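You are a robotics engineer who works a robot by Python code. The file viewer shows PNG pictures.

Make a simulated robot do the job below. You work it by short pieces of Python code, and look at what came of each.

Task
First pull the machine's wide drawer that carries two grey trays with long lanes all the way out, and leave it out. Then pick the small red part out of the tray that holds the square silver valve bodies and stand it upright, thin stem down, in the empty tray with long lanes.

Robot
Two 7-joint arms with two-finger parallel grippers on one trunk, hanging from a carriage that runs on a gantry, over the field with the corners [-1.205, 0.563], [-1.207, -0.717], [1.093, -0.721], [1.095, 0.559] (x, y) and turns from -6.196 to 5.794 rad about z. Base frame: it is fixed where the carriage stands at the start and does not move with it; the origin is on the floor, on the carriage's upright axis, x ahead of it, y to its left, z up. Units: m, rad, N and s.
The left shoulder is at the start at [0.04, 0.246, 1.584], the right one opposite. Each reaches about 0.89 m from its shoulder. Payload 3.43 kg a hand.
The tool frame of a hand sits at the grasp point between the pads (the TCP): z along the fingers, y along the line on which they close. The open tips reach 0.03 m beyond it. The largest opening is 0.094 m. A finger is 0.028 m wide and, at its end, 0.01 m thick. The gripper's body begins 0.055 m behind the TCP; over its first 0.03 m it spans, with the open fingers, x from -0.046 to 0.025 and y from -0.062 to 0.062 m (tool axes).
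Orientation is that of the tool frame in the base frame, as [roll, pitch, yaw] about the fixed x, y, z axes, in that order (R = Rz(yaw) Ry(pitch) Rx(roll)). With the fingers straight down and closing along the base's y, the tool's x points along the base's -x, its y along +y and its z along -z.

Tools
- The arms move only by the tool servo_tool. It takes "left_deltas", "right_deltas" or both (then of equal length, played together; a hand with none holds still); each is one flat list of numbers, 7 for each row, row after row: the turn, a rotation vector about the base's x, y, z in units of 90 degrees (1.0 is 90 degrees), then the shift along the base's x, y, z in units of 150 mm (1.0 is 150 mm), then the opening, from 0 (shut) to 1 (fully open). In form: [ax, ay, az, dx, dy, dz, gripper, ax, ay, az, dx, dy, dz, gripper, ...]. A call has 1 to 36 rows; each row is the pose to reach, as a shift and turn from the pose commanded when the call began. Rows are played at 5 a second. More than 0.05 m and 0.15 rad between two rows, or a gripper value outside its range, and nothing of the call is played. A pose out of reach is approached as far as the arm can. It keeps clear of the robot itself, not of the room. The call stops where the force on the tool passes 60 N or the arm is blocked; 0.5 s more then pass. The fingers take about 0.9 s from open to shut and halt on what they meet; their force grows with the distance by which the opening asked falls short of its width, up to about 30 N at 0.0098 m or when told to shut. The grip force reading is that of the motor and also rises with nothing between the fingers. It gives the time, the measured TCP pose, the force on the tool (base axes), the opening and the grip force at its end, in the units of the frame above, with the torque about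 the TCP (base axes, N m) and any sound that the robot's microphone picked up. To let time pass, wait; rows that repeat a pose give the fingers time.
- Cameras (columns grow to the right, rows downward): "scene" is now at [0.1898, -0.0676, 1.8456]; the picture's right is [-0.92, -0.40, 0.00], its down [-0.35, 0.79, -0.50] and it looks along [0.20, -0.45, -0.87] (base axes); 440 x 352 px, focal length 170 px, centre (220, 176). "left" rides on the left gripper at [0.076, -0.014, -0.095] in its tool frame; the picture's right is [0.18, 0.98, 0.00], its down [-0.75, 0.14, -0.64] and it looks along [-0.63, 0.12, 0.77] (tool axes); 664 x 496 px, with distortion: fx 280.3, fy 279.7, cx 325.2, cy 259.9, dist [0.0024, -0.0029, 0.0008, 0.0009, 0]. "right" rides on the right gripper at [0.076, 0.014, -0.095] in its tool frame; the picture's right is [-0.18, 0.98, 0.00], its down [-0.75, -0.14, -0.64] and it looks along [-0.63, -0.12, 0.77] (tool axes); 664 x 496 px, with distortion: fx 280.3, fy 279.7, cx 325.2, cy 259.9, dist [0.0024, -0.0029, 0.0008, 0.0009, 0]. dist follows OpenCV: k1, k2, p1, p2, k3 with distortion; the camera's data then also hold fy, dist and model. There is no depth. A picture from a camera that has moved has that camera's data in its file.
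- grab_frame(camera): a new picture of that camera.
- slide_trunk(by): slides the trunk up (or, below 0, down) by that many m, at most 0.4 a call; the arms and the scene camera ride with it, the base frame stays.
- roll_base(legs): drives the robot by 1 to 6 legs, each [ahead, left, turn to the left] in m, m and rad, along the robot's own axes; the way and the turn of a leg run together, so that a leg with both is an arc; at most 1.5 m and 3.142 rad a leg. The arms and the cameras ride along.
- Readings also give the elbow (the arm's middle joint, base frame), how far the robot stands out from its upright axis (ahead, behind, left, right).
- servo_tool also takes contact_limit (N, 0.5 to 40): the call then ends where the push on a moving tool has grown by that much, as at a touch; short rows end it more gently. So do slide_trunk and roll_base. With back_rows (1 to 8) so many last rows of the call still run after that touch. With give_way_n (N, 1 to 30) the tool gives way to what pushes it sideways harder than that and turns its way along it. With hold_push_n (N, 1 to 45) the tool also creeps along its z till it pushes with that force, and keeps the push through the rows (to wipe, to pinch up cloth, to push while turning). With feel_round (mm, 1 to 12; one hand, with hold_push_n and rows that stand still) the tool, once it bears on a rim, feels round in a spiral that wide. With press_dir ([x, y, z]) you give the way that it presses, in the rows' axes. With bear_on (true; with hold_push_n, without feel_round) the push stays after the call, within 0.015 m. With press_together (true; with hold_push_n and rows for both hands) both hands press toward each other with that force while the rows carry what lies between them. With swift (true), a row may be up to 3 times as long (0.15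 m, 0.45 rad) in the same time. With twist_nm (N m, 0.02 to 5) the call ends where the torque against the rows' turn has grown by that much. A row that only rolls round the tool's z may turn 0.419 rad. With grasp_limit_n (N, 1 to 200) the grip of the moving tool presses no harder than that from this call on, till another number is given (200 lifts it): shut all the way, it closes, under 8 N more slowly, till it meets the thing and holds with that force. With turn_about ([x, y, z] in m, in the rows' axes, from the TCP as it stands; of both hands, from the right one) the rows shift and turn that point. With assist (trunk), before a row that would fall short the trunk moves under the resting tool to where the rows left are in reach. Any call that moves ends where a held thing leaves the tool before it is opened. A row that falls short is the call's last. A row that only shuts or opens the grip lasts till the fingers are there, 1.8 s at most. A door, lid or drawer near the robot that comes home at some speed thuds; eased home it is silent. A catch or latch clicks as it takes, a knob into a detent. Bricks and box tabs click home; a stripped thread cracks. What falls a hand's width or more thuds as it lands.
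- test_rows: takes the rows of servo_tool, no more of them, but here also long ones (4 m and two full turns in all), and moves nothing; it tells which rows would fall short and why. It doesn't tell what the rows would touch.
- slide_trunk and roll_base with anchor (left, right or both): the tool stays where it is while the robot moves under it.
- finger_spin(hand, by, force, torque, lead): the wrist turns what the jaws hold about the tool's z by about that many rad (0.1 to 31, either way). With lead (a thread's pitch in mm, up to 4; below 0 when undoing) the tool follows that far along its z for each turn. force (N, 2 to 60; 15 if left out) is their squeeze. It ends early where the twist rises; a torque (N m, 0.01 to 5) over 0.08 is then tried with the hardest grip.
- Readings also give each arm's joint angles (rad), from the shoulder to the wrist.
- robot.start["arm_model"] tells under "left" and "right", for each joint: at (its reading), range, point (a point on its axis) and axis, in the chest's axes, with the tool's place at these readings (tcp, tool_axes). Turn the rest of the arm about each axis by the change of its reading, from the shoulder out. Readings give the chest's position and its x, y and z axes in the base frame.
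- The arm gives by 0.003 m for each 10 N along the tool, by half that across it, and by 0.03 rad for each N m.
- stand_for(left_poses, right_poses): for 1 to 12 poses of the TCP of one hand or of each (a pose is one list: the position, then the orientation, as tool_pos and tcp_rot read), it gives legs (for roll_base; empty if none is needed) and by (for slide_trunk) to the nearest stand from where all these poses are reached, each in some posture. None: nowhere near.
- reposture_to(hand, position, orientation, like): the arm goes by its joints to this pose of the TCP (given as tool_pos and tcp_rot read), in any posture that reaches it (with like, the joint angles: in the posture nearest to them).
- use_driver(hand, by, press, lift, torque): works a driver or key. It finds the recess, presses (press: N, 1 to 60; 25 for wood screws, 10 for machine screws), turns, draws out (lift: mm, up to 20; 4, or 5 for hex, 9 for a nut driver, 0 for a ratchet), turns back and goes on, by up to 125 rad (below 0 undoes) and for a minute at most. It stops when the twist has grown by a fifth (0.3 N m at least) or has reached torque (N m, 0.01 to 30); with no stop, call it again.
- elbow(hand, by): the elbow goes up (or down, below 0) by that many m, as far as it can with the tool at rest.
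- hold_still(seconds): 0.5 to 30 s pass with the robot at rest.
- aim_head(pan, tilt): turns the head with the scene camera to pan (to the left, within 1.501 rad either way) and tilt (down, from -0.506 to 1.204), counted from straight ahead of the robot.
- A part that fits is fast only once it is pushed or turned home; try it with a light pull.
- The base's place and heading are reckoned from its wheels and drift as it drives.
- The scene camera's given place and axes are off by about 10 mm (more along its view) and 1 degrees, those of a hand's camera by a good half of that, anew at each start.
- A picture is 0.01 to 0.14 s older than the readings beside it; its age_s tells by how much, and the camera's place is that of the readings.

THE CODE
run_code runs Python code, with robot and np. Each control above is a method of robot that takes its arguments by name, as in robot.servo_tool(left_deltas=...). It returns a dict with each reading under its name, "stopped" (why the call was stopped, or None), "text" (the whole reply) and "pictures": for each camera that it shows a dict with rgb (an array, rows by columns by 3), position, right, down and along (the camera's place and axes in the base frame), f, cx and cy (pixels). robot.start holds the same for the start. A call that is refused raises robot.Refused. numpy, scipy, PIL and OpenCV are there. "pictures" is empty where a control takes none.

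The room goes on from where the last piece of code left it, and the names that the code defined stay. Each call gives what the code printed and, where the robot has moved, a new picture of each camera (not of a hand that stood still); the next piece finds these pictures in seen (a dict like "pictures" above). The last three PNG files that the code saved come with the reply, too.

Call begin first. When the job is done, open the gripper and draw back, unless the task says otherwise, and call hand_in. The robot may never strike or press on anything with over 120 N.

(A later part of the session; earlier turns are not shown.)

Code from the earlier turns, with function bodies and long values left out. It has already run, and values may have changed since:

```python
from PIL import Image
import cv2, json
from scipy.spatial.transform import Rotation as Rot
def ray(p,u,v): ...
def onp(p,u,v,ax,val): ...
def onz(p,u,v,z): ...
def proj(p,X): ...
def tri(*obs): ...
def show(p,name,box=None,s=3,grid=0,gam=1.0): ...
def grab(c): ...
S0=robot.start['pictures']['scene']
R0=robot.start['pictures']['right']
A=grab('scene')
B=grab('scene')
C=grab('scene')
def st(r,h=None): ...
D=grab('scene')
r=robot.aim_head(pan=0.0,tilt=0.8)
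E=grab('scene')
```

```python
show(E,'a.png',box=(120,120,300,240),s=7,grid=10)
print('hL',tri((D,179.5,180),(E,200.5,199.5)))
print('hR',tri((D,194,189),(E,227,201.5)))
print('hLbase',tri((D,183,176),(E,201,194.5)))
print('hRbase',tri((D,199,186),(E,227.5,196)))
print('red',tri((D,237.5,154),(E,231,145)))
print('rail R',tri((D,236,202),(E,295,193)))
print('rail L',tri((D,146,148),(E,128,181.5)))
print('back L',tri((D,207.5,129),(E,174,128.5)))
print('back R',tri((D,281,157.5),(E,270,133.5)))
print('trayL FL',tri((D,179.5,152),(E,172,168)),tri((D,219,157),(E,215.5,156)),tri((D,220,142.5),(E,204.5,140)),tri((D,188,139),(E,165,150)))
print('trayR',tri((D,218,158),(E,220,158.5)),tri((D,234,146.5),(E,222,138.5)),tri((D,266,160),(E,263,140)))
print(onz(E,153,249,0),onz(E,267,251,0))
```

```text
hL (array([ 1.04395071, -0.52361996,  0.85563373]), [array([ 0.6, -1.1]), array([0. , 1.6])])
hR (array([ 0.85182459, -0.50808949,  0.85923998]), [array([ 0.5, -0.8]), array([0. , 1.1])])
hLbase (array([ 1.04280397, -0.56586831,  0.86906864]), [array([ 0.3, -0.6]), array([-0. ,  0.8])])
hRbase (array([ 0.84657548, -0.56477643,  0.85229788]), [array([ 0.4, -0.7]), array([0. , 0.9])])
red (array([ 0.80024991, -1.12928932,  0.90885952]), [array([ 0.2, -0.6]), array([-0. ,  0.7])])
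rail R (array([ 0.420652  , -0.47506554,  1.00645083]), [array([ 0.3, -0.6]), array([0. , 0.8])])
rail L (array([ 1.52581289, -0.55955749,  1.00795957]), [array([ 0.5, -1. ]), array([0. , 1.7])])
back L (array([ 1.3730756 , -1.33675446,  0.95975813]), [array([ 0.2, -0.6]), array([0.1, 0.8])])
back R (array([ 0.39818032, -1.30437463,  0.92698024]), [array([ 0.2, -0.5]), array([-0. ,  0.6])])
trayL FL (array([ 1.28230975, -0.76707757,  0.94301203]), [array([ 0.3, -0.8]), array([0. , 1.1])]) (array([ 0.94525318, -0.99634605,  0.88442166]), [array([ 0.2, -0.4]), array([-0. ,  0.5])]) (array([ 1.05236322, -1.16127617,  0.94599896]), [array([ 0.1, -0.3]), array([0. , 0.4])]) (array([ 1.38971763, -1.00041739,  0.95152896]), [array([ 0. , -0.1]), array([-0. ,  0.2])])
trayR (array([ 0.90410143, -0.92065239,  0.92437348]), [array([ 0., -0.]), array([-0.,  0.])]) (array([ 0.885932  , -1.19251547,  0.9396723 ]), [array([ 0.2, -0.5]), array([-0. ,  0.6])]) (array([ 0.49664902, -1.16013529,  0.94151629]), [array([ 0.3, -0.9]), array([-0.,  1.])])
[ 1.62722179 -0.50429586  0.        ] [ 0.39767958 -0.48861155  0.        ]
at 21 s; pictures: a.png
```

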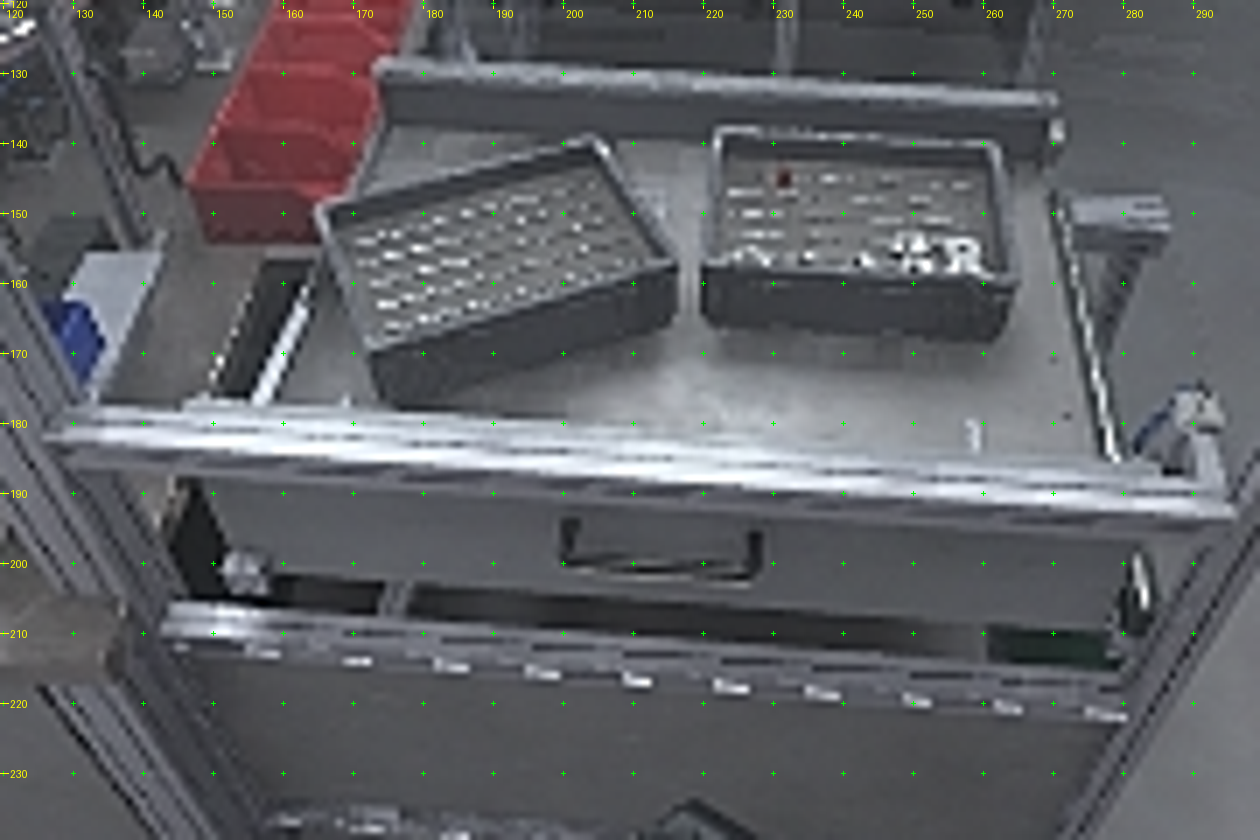

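```python
AM=robot.start['arm_model']
last=r
def rd():
    global last
    last=robot.hold_still(seconds=0.5); return last
def pose(h,r=None):
    r=r or last
    return np.array(r[h+'_tool_pos']),Rot.from_euler('xyz',r[h+'_tcp_rot']).as_matrix()
def frame(z,y=None,x=None):
    z=np.array(z,float);z/=np.linalg.norm(z)
    if y is not None:
        y=np.array(y,float);y-=z*(y@z);y/=np.linalg.norm(y);x=np.cross(y,z)
    else:
        x=np.array(x,float);x-=z*(x@z);x/=np.linalg.norm(x);y=np.cross(z,x)
    return np.c_[x,y,z]
def eul(R): return [float(a) for a in Rot.from_matrix(R).as_euler('xyz')]
grip={'left':1.0,'right':1.0}
def mkrows(h,p=None,R=None,g=None,step=0.03,astep=0.1,n=None,hold=0,d=None):
    p0,R0=pose(h)
    dp=np.zeros(3) if p is None else np.array(p,float)-p0
    if d is not None: dp=np.array(d,float)
    rv=np.zeros(3) if R is None else Rot.from_matrix(R@R0.T).as_rotvec()
    g=grip[h] if g is None else g
    if n is None: n=max(1,int(np.ceil(max(np.linalg.norm(dp)/step,np.linalg.norm(rv)/astep))))
    rows=[list(rv*t/(np.pi/2))+list(dp*t/0.15)+[g] for t in np.arange(1,n+1)/n]
    rows+= [rows[-1]]*hold
    return [float(a) for row in rows for a in row],g
def mv(h,p=None,R=None,g=None,step=0.03,astep=0.1,n=None,hold=0,d=None,quiet=False,**kw):
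    global last
    rows,g=mkrows(h,p,R,g,step,astep,n,hold,d)
    r=robot.servo_tool(**{h+'_deltas':rows},**kw); grip[h]=g; last=r
    if not quiet: st(r,h)
    return r
def test(h,p=None,R=None,**k):
    rows,g=mkrows(h,p,R,**k)
    r=robot.test_rows(**{h+'_deltas':rows}); print(r['text']); return r
def fk(h,q):
    m=AM[h];T=np.eye(4);pts=[]
    for i in range(7):
        a=np.array(m['axis'][i]);a=a/np.linalg.norm(a);p=np.array(m['point'][i])
        pts.append((T@np.r_[p,1])[:3])
        M=np.eye(4);M[:3,:3]=Rot.from_rotvec(a*(q[i]-m['at'][i])).as_matrix();M[:3,3]=p-M[:3,:3]@p
        T=T@M
    return (T@np.r_[m['tcp'],1])[:3],T[:3,:3]@np.array(m['tool_axes']).T,np.array(pts)
from scipy.optimize import least_squares
def ik(h,p,R,chest,head,q0,w=0.01):
    Rc=Rot.from_euler('z',head).as_matrix();pl=Rc.T@(np.array(p)-chest);Rl=Rc.T@R
    rg=np.array(AM[h]['range']);q0=np.clip(q0,rg[:,0]+.06,rg[:,1]-.06)
    def f(q):
        a,b,_=fk(h,q);return np.r_[a-pl,0.3*Rot.from_matrix(b@Rl.T).as_rotvec(),w*0.1*(q-q0)]
    s=least_squares(f,q0,bounds=(rg[:,0]+.05,rg[:,1]-.05))
    return s.x,np.linalg.norm(s.fun[:6]),fk(h,s.x)[2]@Rc.T+chest
np.set_printoptions(precision=4,suppress=True,linewidth=150)
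rd()
print(np.round(fk('left',last['left_joint angles'])[2],3))
for h in('left','right'):
  for sy in (1,-1):
    for tilt in (0,0.35):
      Rg=frame([-0.07*np.cos(tilt),-np.cos(tilt),-np.sin(tilt)],y=[0,0,sy])
      for (ch,P) in (([0.72 if h=='left' else 1.08,0.1,1.35],[0.948,-0.515,0.857]),([0.72 if h=='left' else 1.08,0.55,1.35],[1.0,0.25,0.857])):
        q,e,pts=ik(h,P,Rg,np.array(ch),-np.pi/2,np.array([0,0.2,0,1.5,0,0,0.]))
        print(h,sy,tilt,np.round(q,2),round(e,4),pts[3])
```

```text
[[ 0.04   0.173  0.   ]
 [ 0.04   0.246  0.   ]
 [ 0.068  0.228 -0.096]
 [ 0.158  0.171 -0.31 ]
 [ 0.398  0.02  -0.292]
 [ 0.463 -0.022 -0.278]
 [ 0.463 -0.022 -0.333]]
left 1 0 [ 0.16  0.24 -0.53  1.09  0.44  0.3  -1.11] 0.0 [ 1.033  -0.0196  1.0261]
left 1 0 [-0.71  0.41 -0.34  1.71  0.54  0.55 -1.19] 0.0 [1.093  0.6917 1.0919]
left 1 0.35 [ 0.15  0.37 -0.55  1.35  0.27 -0.22 -1.09] 0.0 [ 1.0728 -0.014   1.0355]
left 1 0.35 [-0.81  0.48 -0.26  1.97  0.38  0.07 -1.25] 0.0 [1.1151 0.7096 1.1182]
left -1 0 [ 0.14 -0.19  0.42  1.08 -0.47  0.29  1.17] 0.0 [ 0.9131 -0.0141  1.0222]
left -1 0 [-0.69 -0.17  0.38  1.71 -0.56  0.55  1.39] 0.0 [0.9196 0.7026 1.0734]
left -1 0.35 [ 0.11 -0.3   0.43  1.35 -0.33 -0.24  1.17] 0.0 [ 0.8792 -0.0031  1.0272]
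left -1 0.35 [-0.79 -0.16  0.32  1.96 -0.42  0.07  1.51] 0.0 [0.9204 0.7279 1.0928]
right 1 0 [ 0.13 -0.35  0.24  1.04 -0.14  0.43  1.14] 0.0 [ 0.9436 -0.0112  1.0359]
right 1 0 [-0.75 -0.35 -0.14  1.61 -0.09  0.68  1.16] 0.0 [0.9546 0.7039 1.0979]
right 1 0.35 [ 0.07 -0.35  0.07  1.29  0.13 -0.08  1.23] 0.0 [0.9484 0.0072 1.034 ]
right 1 0.35 [-0.85 -0.35 -0.27  1.85  0.13  0.21  1.19] 0.0 [0.9582 0.7269 1.1192]
right -1 0 [ 0.21 -0.02 -0.56  0.95  0.65  0.29 -1.24] 0.0 [ 0.8572 -0.0366  1.0246]
right -1 0 [-0.55  0.03 -0.69  1.55  0.8   0.56 -1.48] 0.0 [0.8432 0.6682 1.0489]
right -1 0.35 [ 0.2   0.1  -0.65  1.24  0.58 -0.28 -1.26] 0.0 [ 0.8172 -0.0307  1.0225]
right -1 0.35 [-0.63  0.06 -0.69  1.81  0.74  0.1  -1.64] 0.0 [0.835  0.6905 1.0616]
at 21 s; pictures: scene
```

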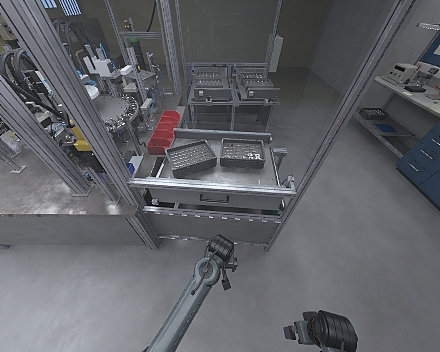

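```python
Rl=frame([1,-0.1,-0.25],x=[0,-1,0])
Rl2=frame([0.9,0.45,-0.1],x=[0,0,-1])
test('right',[0.62,0.2,1.05],Rl)
test('right',[0.62,0.2,1.05],Rl2)
```

```text
right hand would fall short: row 3, 5, 6, 7, 8, 9, 10, 11, 12, 13, 14, 15, 16, 17, 18, 19, 20, 21, 22, 23, 24, 25, 26, 27, 28, 29, 30, 31 (row 3: the arm would meet the robot's body; short by 0.002 m and 0.052 rad; another posture of the arm reaches the last pose; with assist the robot looks for a place from which the rows are in reach)
right hand would fall short: row 2, 8, 9, 10, 11, 12, 13, 14, 15, 16, 17, 18, 19, 20, 21, 22, 23, 24 (row 2: the arm would meet the robot's body; short by 0.003 m and 0.087 rad; another posture of the arm reaches the last pose; with assist the robot looks for a place from which the rows are in reach)
at 21 s; pictures: scene
```

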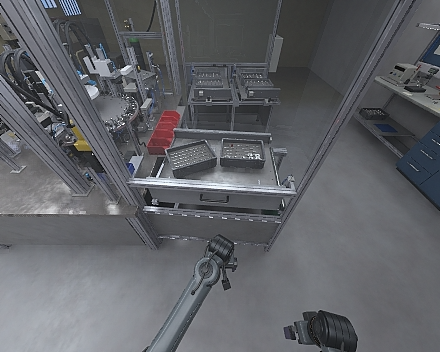

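```python
for P,Rr in (([0.55,0.25,0.95],frame([0.7,0,-0.7],x=[-0.7,0,-0.7])),([0.5,0.3,0.95],frame([0.5,-0.85,-0.2],x=[-0.85,-0.5,0])),([0.5,0.2,0.95],frame([0.7,-0.5,-0.4],x=[-0.5,-0.7,0]))):
    print(ik('right',P,Rr,np.array(last['chest position']),-np.pi/2,np.array(last['right_joint angles']))[:2])
    test('right',P,Rr)
```

```text
(array([-0.2595,  0.5893,  0.1   ,  1.1112, -1.4161, -0.1201, -0.68  ]), np.float64(2.233004295892623e-05))
right hand would fall short: row 2, 7, 8, 9, 10, 11, 12, 13, 14, 15, 16, 17, 18 (row 2: the arm would meet the robot's body; short by 0.005 m and 0.052 rad; another posture of the arm reaches the last pose; with assist the robot looks for a place from which the rows are in reach)
(array([-0.5776,  0.6204, -0.429 ,  0.9578,  0.3222,  1.1558, -1.0237]), np.float64(2.9586217944879857e-05))
every row is in reach
(array([-0.202 ,  0.9272, -0.8022,  1.0499, -0.079 ,  0.9375, -1.2007]), np.float64(3.0258155134679358e-05))
right hand would fall short: row 4, 5, 6, 7, 8, 9, 10, 11, 12, 13, 14, 15, 16, 17, 18, 19, 20, 21, 22, 23, 24, 25, 26, 27 (row 4: the arm would meet the robot's body; short by 0.005 m and 0.052 rad; another posture of the arm reaches the last pose; with assist the robot looks for a place from which the rows are in reach)
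at 21 s; pictures: scene
```

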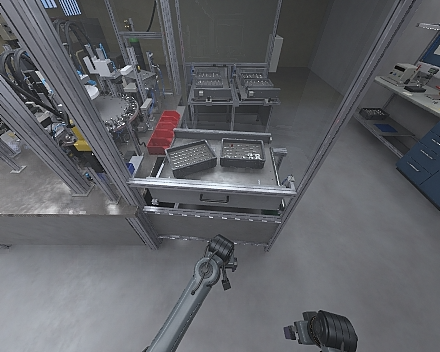

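```python
r=mv('right',[0.5,0.3,0.95],frame([0.5,-0.85,-0.2],x=[-0.85,-0.5,0]))
p=grab('right');show(p,'a.png',s=2,grid=50)
```

```text
t=26.4 stopped=None
right: pos [0.4988, 0.3008, 0.9505] rot [-1.774, 0.001, -2.606] F [-0.2, 0.3, 1.0] T [0.0, 0.01, 0.02] w 0.0941 gf 0.0 q [-0.609, 0.576, -0.183, 0.965, -0.232, 1.164, -1.454] elb [0.4728, 0.5524, 1.3302]
base [0.9016, 0.4522, -1.568] chest [0.8981, 0.4555, 1.5845] trunk [-0.737, 0.044] out [0.516, 0.179, 0.313, 0.553]
right joints allow a turn about the tool's z of: [5.411, -2.793]
at 26 s; pictures: scene, right, a.png
```

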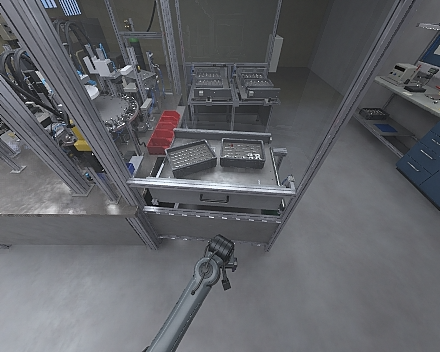

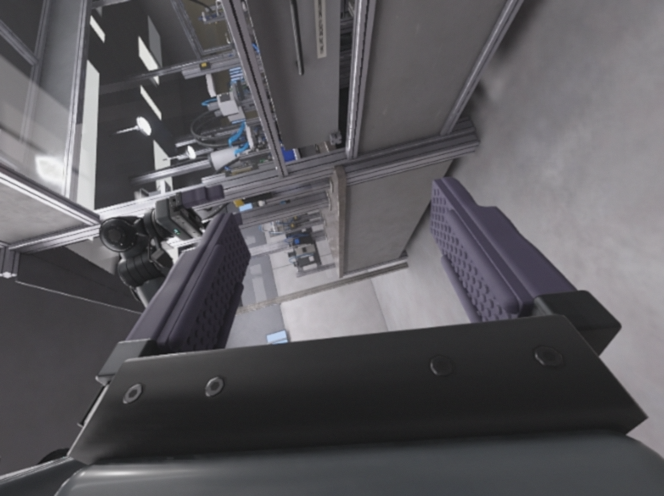

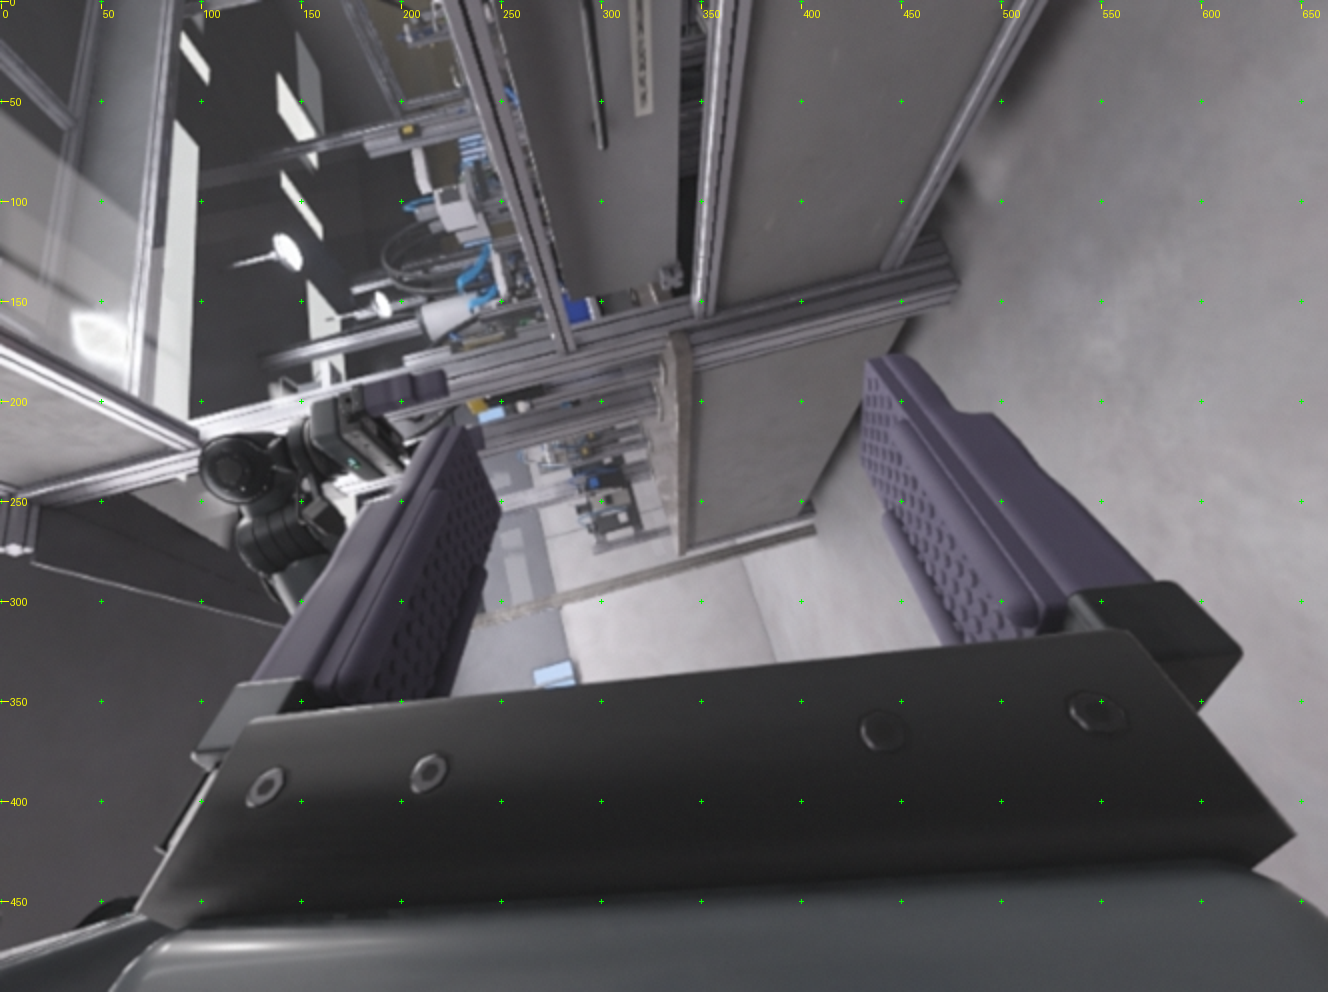

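```python
P1=p
p0,Rr=pose('right')
Rn=Rot.from_euler('z',0.85).as_matrix()@Rr
t=test('right',[0.55,0.36,0.95],Rn)
if 'every row' in t['text']:
    r=mv('right',[0.55,0.36,0.95],Rn)
    p=grab('right');show(p,'a.png',s=2,grid=50)
```

```text
every row is in reach
t=28.7 stopped=None
right: pos [0.5505, 0.3586, 0.9506] rot [-1.774, 0.003, -1.761] F [-0.4, 0.5, 0.5] T [-0.01, -0.03, -0.01] w 0.0941 gf 0.0 q [-0.096, 0.876, -1.241, 0.857, -0.246, 1.379, -1.658] elb [0.4105, 0.4218, 1.3459]
base [0.9016, 0.4522, -1.568] chest [0.898, 0.4554, 1.5845] trunk [-0.737, 0.044] out [0.516, 0.094, 0.313, 0.583]
right joints allow a turn about the tool's z of: [4.712, -2.443]
at 29 s; pictures: scene, right, a.png
```

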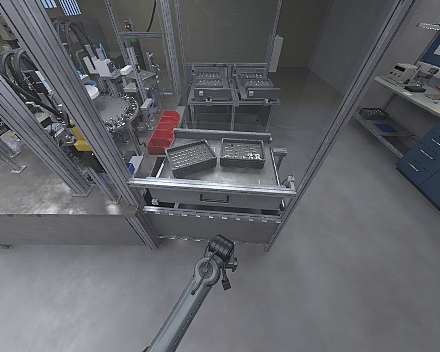

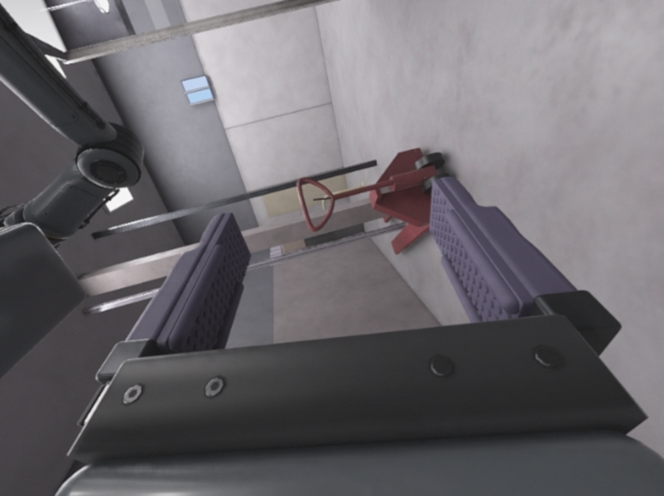

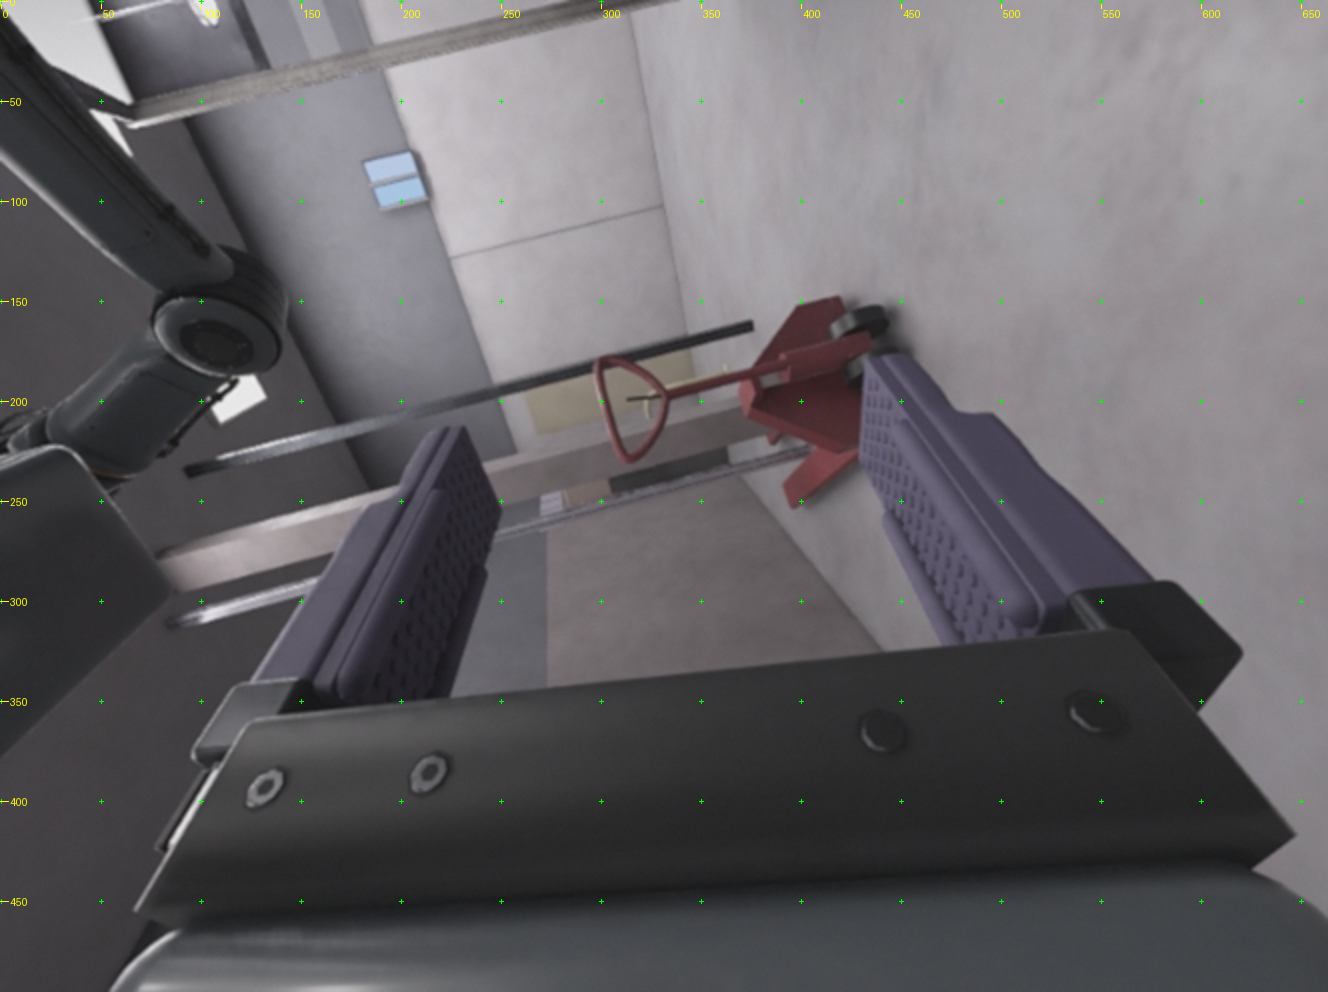

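```python
print(onp(p,85,295,0,0.98),onp(p,85,295,0,0.85),onp(p,35,225,0,0.98))
tilt=0.3
Rg=frame([-0.07*np.cos(tilt),-np.cos(tilt),-np.sin(tilt)],y=[0,0,-1])
t=test('left',[1.2,0.15,1.17])
if 'every row' in t['text']: r=mv('left',[1.2,0.15,1.17])
t=test('right',[0.72,0.0,1.02],Rg)
if 'every row' in t['text']: r=mv('right',[0.72,0.0,1.02],Rg)
```

```text
[0.98   0.5216 1.417 ] [0.85   0.469  1.3055] [0.98   0.3698 1.41  ]
left hand would fall short: row 7, 8, 9, 10, 11, 12, 13 (row 7: the arm would meet the robot's body; short by 0.016 m and 0.0 rad; another posture of the arm reaches the last pose; with assist the robot looks for a place from which the rows are in reach)
every row is in reach
t=32.5 stopped=None
right: pos [0.7187, 0.0002, 1.0193] rot [-1.867, -0.003, 3.073] F [0.1, 0.3, 0.2] T [-0.01, 0.03, 0.02] w 0.0941 gf 0.1 q [-0.298, 0.023, -0.309, 1.438, 0.382, 0.122, -1.478] elb [0.6509, 0.4836, 1.2498]
base [0.9016, 0.4522, -1.568] chest [0.8979, 0.4554, 1.5841] trunk [-0.737, 0.044] out [0.516, 0.109, 0.313, 0.308]
right joints allow a turn about the tool's z of: [1.047, -2.269]
at 33 s; pictures: scene, right
```

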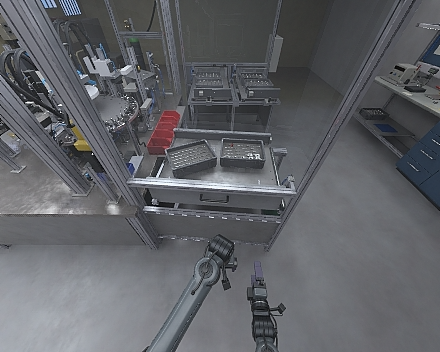

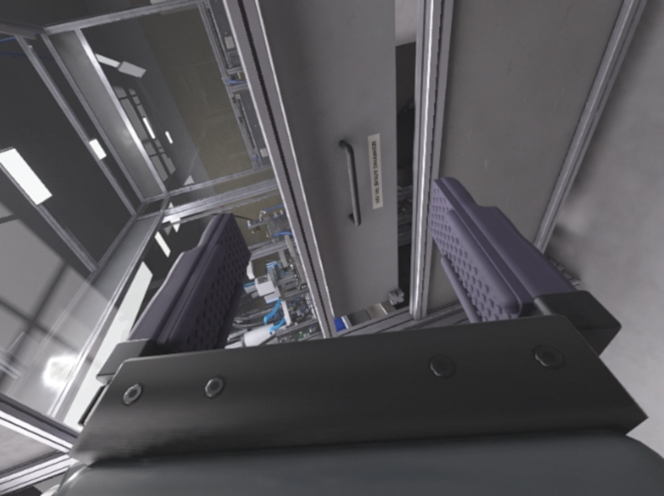

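```python
P2=grab('right');show(P2,'a.png',box=(300,110,420,250),s=8,grid=10)
for P in ([1.22,0.12,1.13],[1.25,0.15,1.12],[1.2,0.05,1.15]):
    t=test('left',P)
    if 'every row' in t['text']: r=mv('left',P); break
```

```text
left hand would fall short: row 8, 9, 10, 11, 12, 13 (row 8: the arm would meet the robot's body; short by 0.025 m and 0.0 rad; another posture of the arm reaches the last pose; with assist the robot looks for a place from which the rows are in reach)
left hand would fall short: row 8, 9, 10, 11, 12, 13, 14 (row 8: the arm would meet the robot's body; short by 0.015 m and 0.0 rad; another posture of the arm reaches the last pose; with assist the robot looks for a place from which the rows are in reach)
left hand would fall short: row 6, 8, 9, 10, 11 (row 6: the arm would meet the robot's body; short by 0.007 m and 0.0 rad; another posture of the arm reaches the last pose; with assist the robot looks for a place from which the rows are in reach)
at 33 s; pictures: scene, a.png
```

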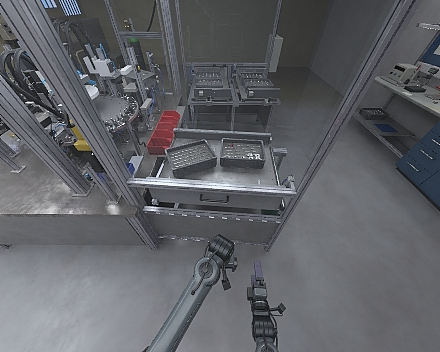

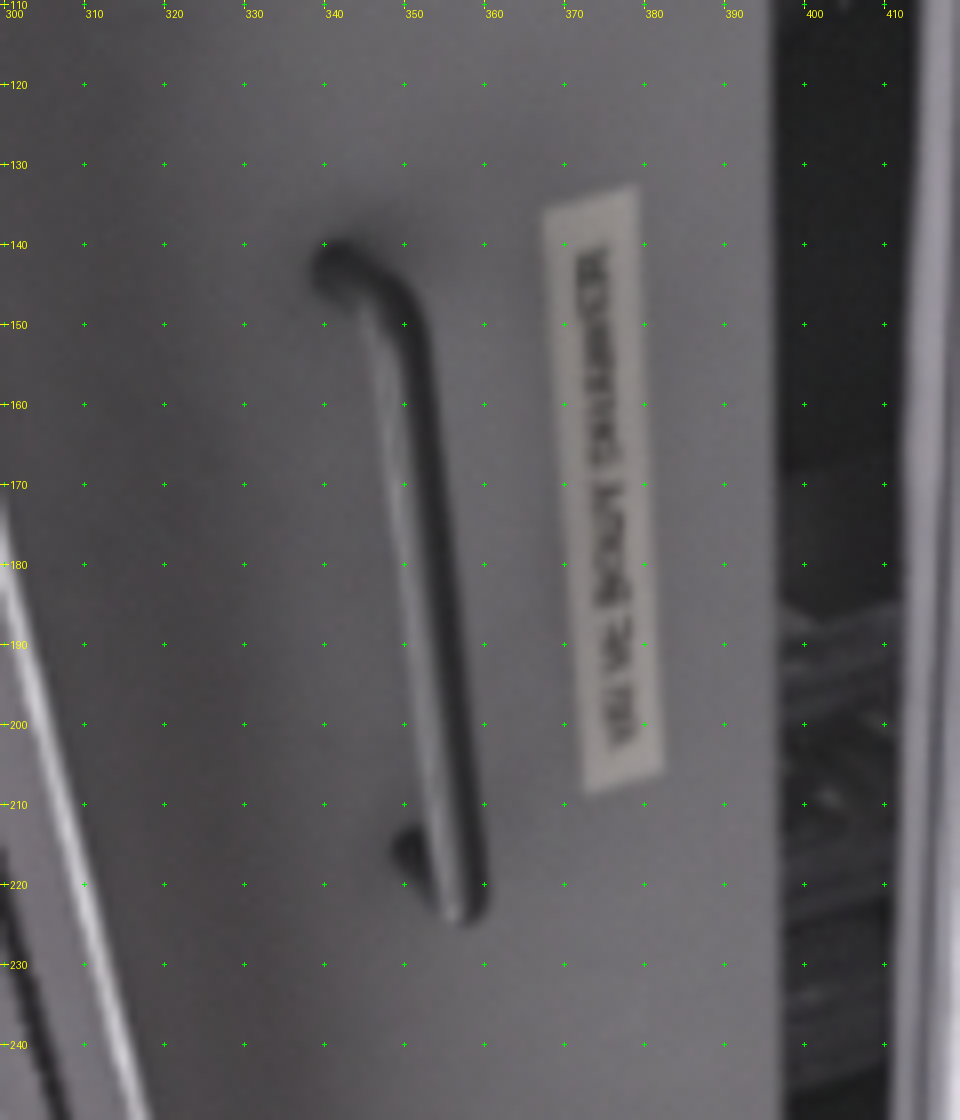

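```python
Rt=frame([0,-0.6,-0.8],y=[1,0,0])
for P in ([1.22,0.1,1.2],[1.25,0.1,1.15],[1.2,0.05,1.15]):
    t=test('left',P,Rt)
    if 'every row' in t['text']: r=mv('left',P,Rt); break
```

```text
every row is in reach
t=37.5 stopped=None
left: pos [1.2176, 0.0978, 1.1995] rot [3.139, 0.643, 1.57] F [-0.8, 0.1, 0.2] T [-0.02, -0.01, 0.02] w 0.0941 gf 0.0 q [-0.471, 0.297, 0.356, 2.36, -1.028, -1.038, 1.058] elb [1.2525, 0.5338, 1.2869]
base [0.9016, 0.4521, -1.568] chest [0.8979, 0.4553, 1.5847] trunk [-0.737, 0.044] out [0.498, 0.151, 0.442, 0.308]
left joints allow a turn about the tool's z of: [4.538, -2.094]
the left upper arm leant on something, up to 32 N
at 37 s; pictures: scene, left
```

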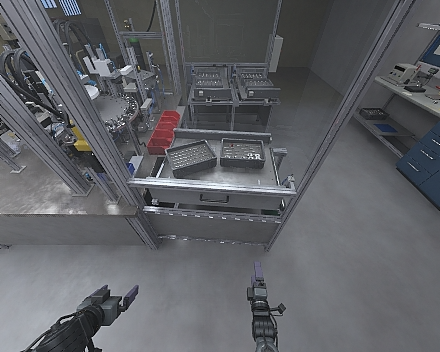

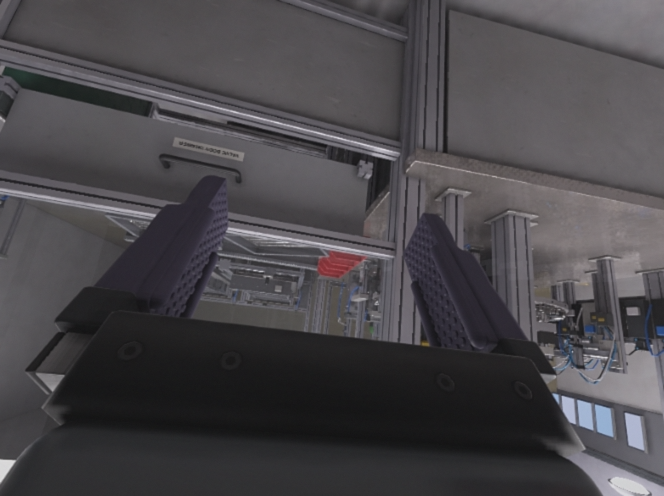

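```python
P3=grab('left');show(P3,'a.png',box=(140,120,270,200),s=9,grid=10)
show(P3,'b.png',box=(0,0,450,300),s=3,grid=25)
st(rd())
```

```text
t=38.0 stopped=None
left: pos [1.2184, 0.0982, 1.1996] rot [3.137, 0.643, 1.57] F [-0.2, 0.3, 0.1] T [-0.01, -0.01, -0.03] w 0.0941 gf 0.1 q [-0.473, 0.295, 0.358, 2.361, -1.028, -1.038, 1.056] elb [1.2539, 0.5366, 1.2861]
right: pos [0.7187, 0.0004, 1.019] rot [-1.869, -0.003, 3.074] F [-0.1, 0.0, -0.5] T [0.0, 0.0, 0.04] w 0.0941 gf 0.1 q [-0.298, 0.023, -0.307, 1.435, 0.38, 0.126, -1.478] elb [0.6528, 0.4797, 1.2546]
base [0.9016, 0.4522, -1.568] chest [0.898, 0.4554, 1.5847] trunk [-0.737, 0.044] out [0.498, 0.151, 0.442, 0.308]
at 38 s; pictures: scene, a.png, b.png
```

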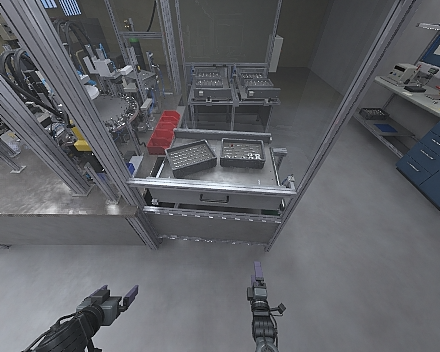

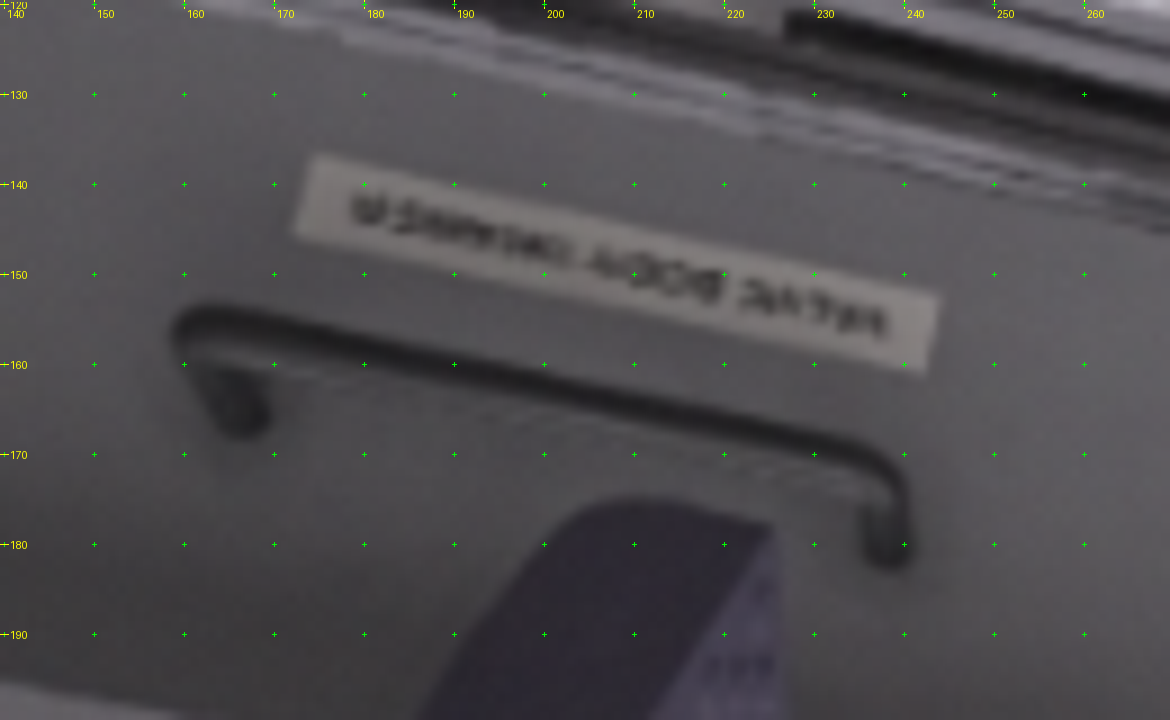

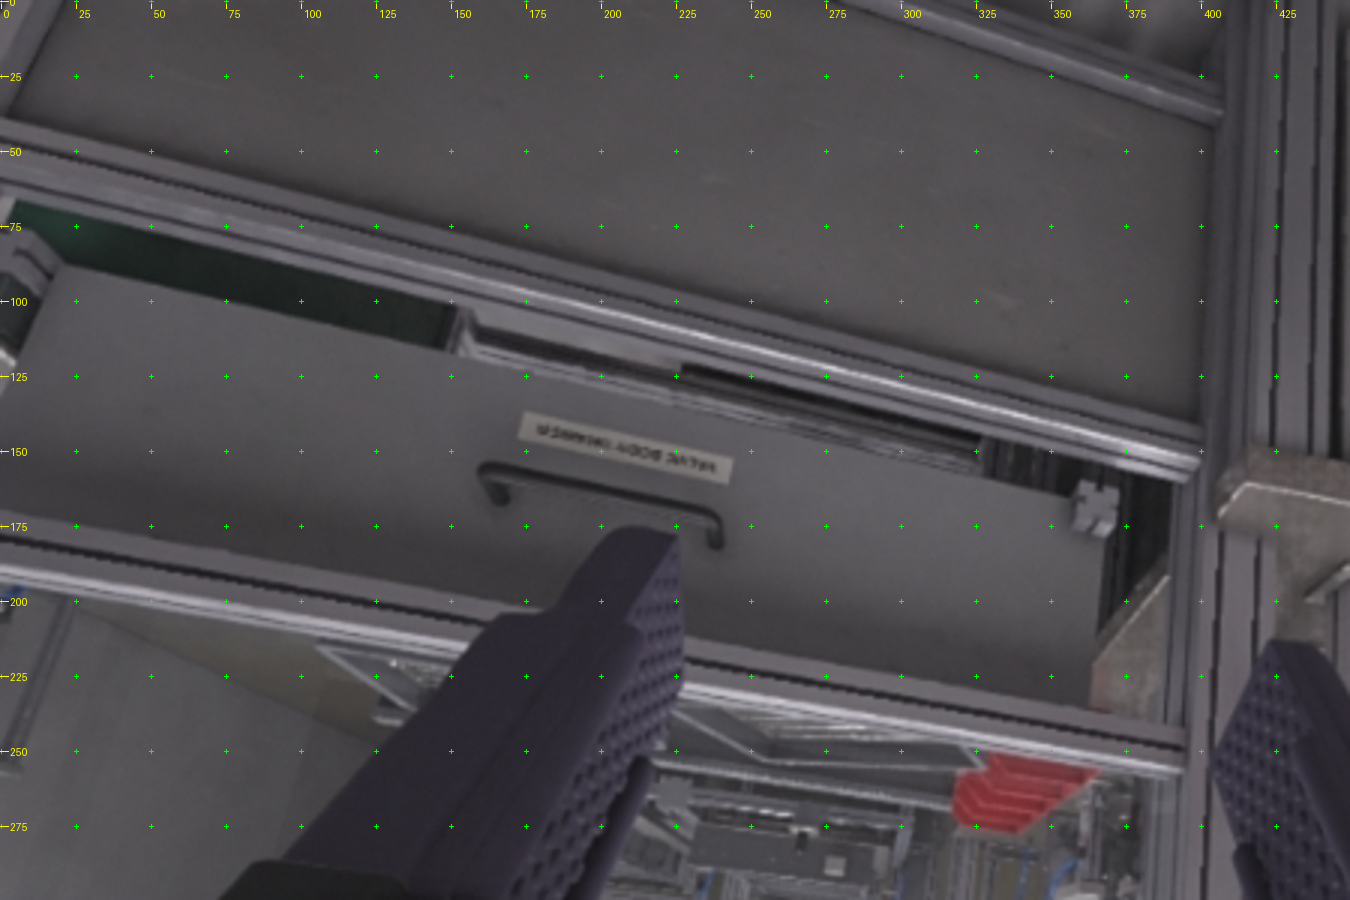

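```python
print(tri((P2,341.5,143),(P3,166.5,165)),tri((P2,351.5,216),(P3,238,180)))
print(tri((P2,348,147.5),(P3,161.5,156.5)),tri((P2,357,222),(P3,237.5,172.5)))
for a,b in (((367.3,135.5),(172,146)),((379,132.7),(174,136.5)),((372.5,208.7),(242.3,161)),((382.5,206),(244,152.3))): print(tri((P2,*a),(P3,*b)))
# direction of horizontal lines
for (p,a,b,z) in ((P3,(20,87),(350,164),0.72),(P3,(0,191),(390,257),1.0),(E,(128,181.5),(295,193),1.0)):
    A_=onz(p,*a,z);B_=onz(p,*b,z);d=B_-A_;print(A_,B_,np.arctan(d[1]/d[0]))
r=robot.elbow(hand='right',by=0.03);last=r;st(r,'right')
```

```text
(array([ 0.8176, -0.5561,  0.8346]), [array([1.4, 0.1]), array([-0.4,  1.1])]) (array([ 1.0151, -0.5682,  0.8368]), [array([1. , 0.1]), array([-0.3,  0.9])])
(array([ 0.8202, -0.5148,  0.8338]), [array([1.5, 0.1]), array([-0.5,  1.2])]) (array([ 1.0182, -0.5317,  0.8339]), [array([1.5, 0.1]), array([-0.5,  1.3])])
(array([ 0.8178, -0.5577,  0.7703]), [array([0.9, 0.1]), array([-0.2,  0.7])])
(array([ 0.8182, -0.5535,  0.7418]), [array([1.1, 0.1]), array([-0.3,  0.9])])
(array([ 1.0156, -0.571 ,  0.7719]), [array([1.2, 0.1]), array([-0.4,  1.1])])
(array([ 1.016 , -0.5689,  0.7428]), [array([1.1, 0.1]), array([-0.3,  1. ])])
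[ 0.4608 -0.4861  0.72  ] [ 1.3432 -0.5576  0.72  ] -0.0808344417437381
[ 0.5036 -0.4963  1.    ] [ 1.4957 -0.5695  1.    ] -0.07366200031899206
[ 1.5378 -0.5822  1.    ] [ 0.4154 -0.4864  1.    ] -0.08520304648463999
t=40.1 stopped=None
right: pos [0.7183, -0.0, 1.0192] rot [-1.869, -0.003, 3.074] F [0.8, 0.4, 0.7] T [0.0, -0.02, 0.02] w 0.0941 gf 0.1 q [0.246, 0.468, -1.484, 1.286, 1.154, -0.417, -0.752] elb [0.5265, 0.3332, 1.2766]
base [0.9016, 0.4522, -1.568] chest [0.898, 0.4554, 1.5844] trunk [-0.737, 0.044] out [0.498, 0.151, 0.442, 0.445]
at 40 s; pictures: scene
```

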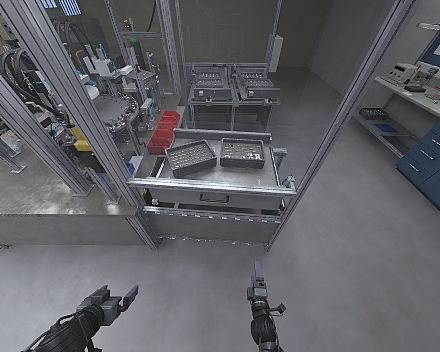

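```python
Rt=frame([0,-0.8,-0.6],y=[1,0,0])
t=test('left',[1.24,0.05,1.32],Rt)
if 'every row' in t['text']: r=mv('left',[1.24,0.05,1.32],Rt,step=0.02)
ang=-0.078
nrm=np.array([-np.sin(ang),np.cos(ang),0]); ex=np.array([np.cos(ang),np.sin(ang),0])
def drive(x,y,th=None,**kw):
    global last
    bx,by,bh=last['robot x, y, heading']
    legs=[]
    d=np.array([x-bx,y-by]);c,s=np.cos(bh),np.sin(bh)
    if np.linalg.norm(d)>1e-3: legs.append([float(c*d[0]+s*d[1]),float(-s*d[0]+c*d[1]),0])
    if th is not None: legs.append([0,0,float(th-bh)])
    last=robot.roll_base(legs=legs,**kw);st(last);return last
r=drive(1.04,0.25,-np.pi/2+ang)
last=robot.slide_trunk(by=-0.16);st(last)
```

```text
every row is in reach
t=41.9 stopped=None
left: pos [1.2412, 0.0523, 1.3229] rot [3.141, 0.925, 1.57] F [-0.5, 0.0, 0.4] T [0.02, 0.0, 0.02] w 0.0941 gf 0.1 q [-0.316, 0.442, 0.508, 2.499, -1.211, -0.895, 1.361] elb [1.3022, 0.4831, 1.2926]
base [0.9016, 0.4522, -1.568] chest [0.8977, 0.4541, 1.5851] trunk [-0.737, 0.044] out [0.498, 0.109, 0.482, 0.444]
left joints allow a turn about the tool's z of: [4.363, -1.571]
t=44.3 stopped=None
left: pos [1.3447, -0.1772, 1.3209] rot [3.141, 0.925, 1.487] F [0.4, 0.5, 0.0] T [-0.01, 0.03, 0.02] w 0.0941 gf 0.1 q [-0.318, 0.44, 0.508, 2.501, -1.211, -0.897, 1.361] elb [1.4408, 0.2462, 1.2934]
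right: pos [0.8207, -0.1865, 1.0195] rot [-1.869, -0.002, 2.992] F [-0.1, 1.0, -0.6] T [0.01, 0.0, -0.01] w 0.0941 gf 0.1 q [0.244, 0.466, -1.482, 1.285, 1.15, -0.414, -0.752] elb [0.6578, 0.1586, 1.2774]
base [1.0412, 0.2532, -1.652] chest [1.0362, 0.2501, 1.5848] trunk [-0.738, 0.043] out [0.498, 0.109, 0.482, 0.445]
t=46.8 stopped=None
left: pos [1.3456, -0.1784, 1.1632] rot [3.141, 0.925, 1.487] F [0.8, 0.7, -0.1] T [-0.01, -0.01, 0.0] w 0.0941 gf 0.0 q [-0.318, 0.44, 0.508, 2.501, -1.211, -0.897, 1.36] elb [1.4419, 0.2436, 1.1305]
right: pos [0.8204, -0.1871, 0.8587] rot [-1.869, -0.002, 2.992] F [0.6, 0.3, 0.2] T [-0.01, -0.01, 0.01] w 0.0941 gf 0.0 q [0.243, 0.464, -1.478, 1.283, 1.148, -0.412, -0.752] elb [0.6602, 0.1588, 1.1213]
base [1.0412, 0.2531, -1.652] chest [1.037, 0.2505, 1.4251] trunk [-0.578, 0.203] out [0.498, 0.109, 0.481, 0.445]
at 47 s; pictures: scene, right, left
```

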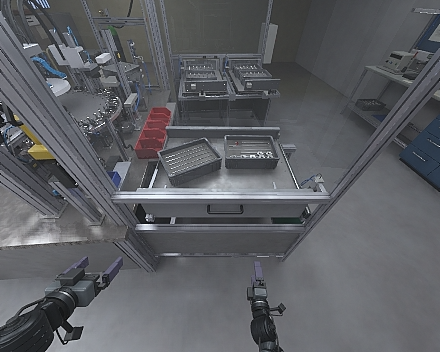

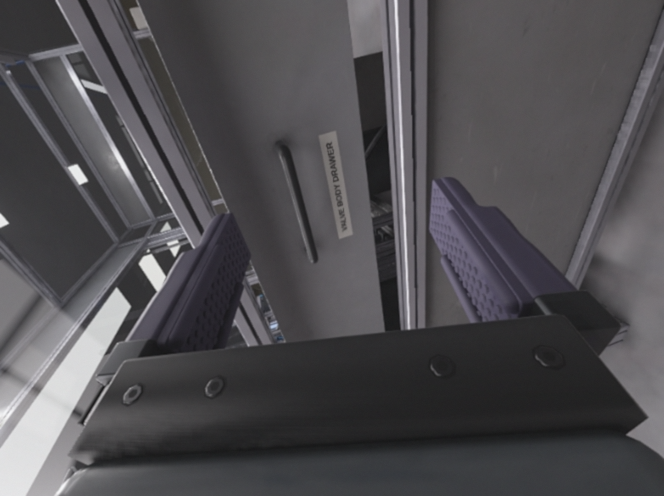

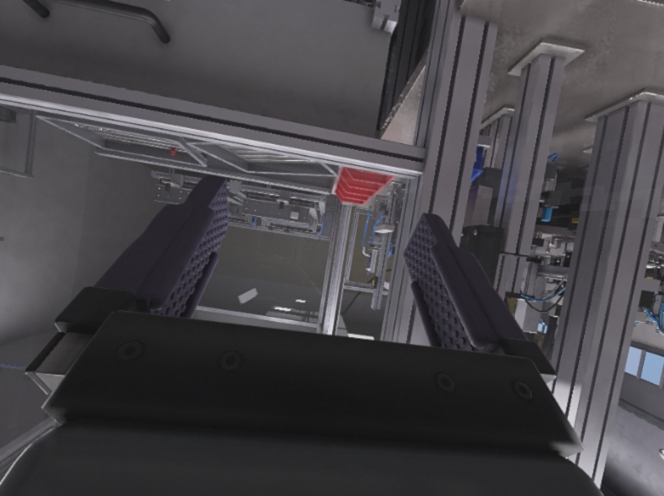

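```python
P4=grab('right'); S_closed=grab('scene')
r=drive(1.03,0.09)
tilt=0.25
zg=-nrm*np.cos(tilt)+np.array([0,0,-np.sin(tilt)])
Rg=frame(zg,y=[0,0,-1])
H=np.array([0.919,-0.523,0.834])
t=test('right',H-0.1*zg,Rg); test('right',H,Rg)
if 'every row' in t['text']: r=mv('right',H-0.1*zg,Rg,step=0.02)
P5=grab('right');show(P5,'a.png',s=2,grid=25)
```

```text
t=48.6 stopped=None
left: pos [1.3337, -0.3432, 1.1627] rot [3.141, 0.925, 1.487] F [-0.6, -0.6, 0.3] T [0.02, -0.02, -0.01] w 0.0941 gf 0.1 q [-0.318, 0.438, 0.508, 2.501, -1.21, -0.897, 1.358] elb [1.4312, 0.0836, 1.1332]
right: pos [0.8104, -0.3519, 0.8597] rot [-1.869, -0.002, 2.992] F [-0.1, 0.7, 0.4] T [0.0, 0.01, 0.02] w 0.0941 gf 0.0 q [0.243, 0.464, -1.478, 1.283, 1.15, -0.412, -0.754] elb [0.6489, -0.0025, 1.1168]
base [1.023, 0.0845, -1.645] chest [1.0267, 0.086, 1.4256] trunk [-0.579, 0.202] out [0.498, 0.109, 0.481, 0.444]
every row is in reach
every row is in reach
t=50.4 stopped=None
right: pos [0.9264, -0.4252, 0.8572] rot [-1.817, -0.002, 3.059] F [0.3, -0.4, 0.1] T [0.03, 0.01, -0.02] w 0.0941 gf 0.0 q [0.337, 0.11, -1.428, 0.892, 1.042, -0.323, -0.74] elb [0.7619, -0.0531, 1.1074]
base [1.0229, 0.0841, -1.645] chest [1.0266, 0.0858, 1.4256] trunk [-0.579, 0.202] out [0.56, 0.11, 0.481, 0.329]
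right joints allow a turn about the tool's z of: [3.491, -3.142]
at 50 s; pictures: scene, right, left, a.png
```

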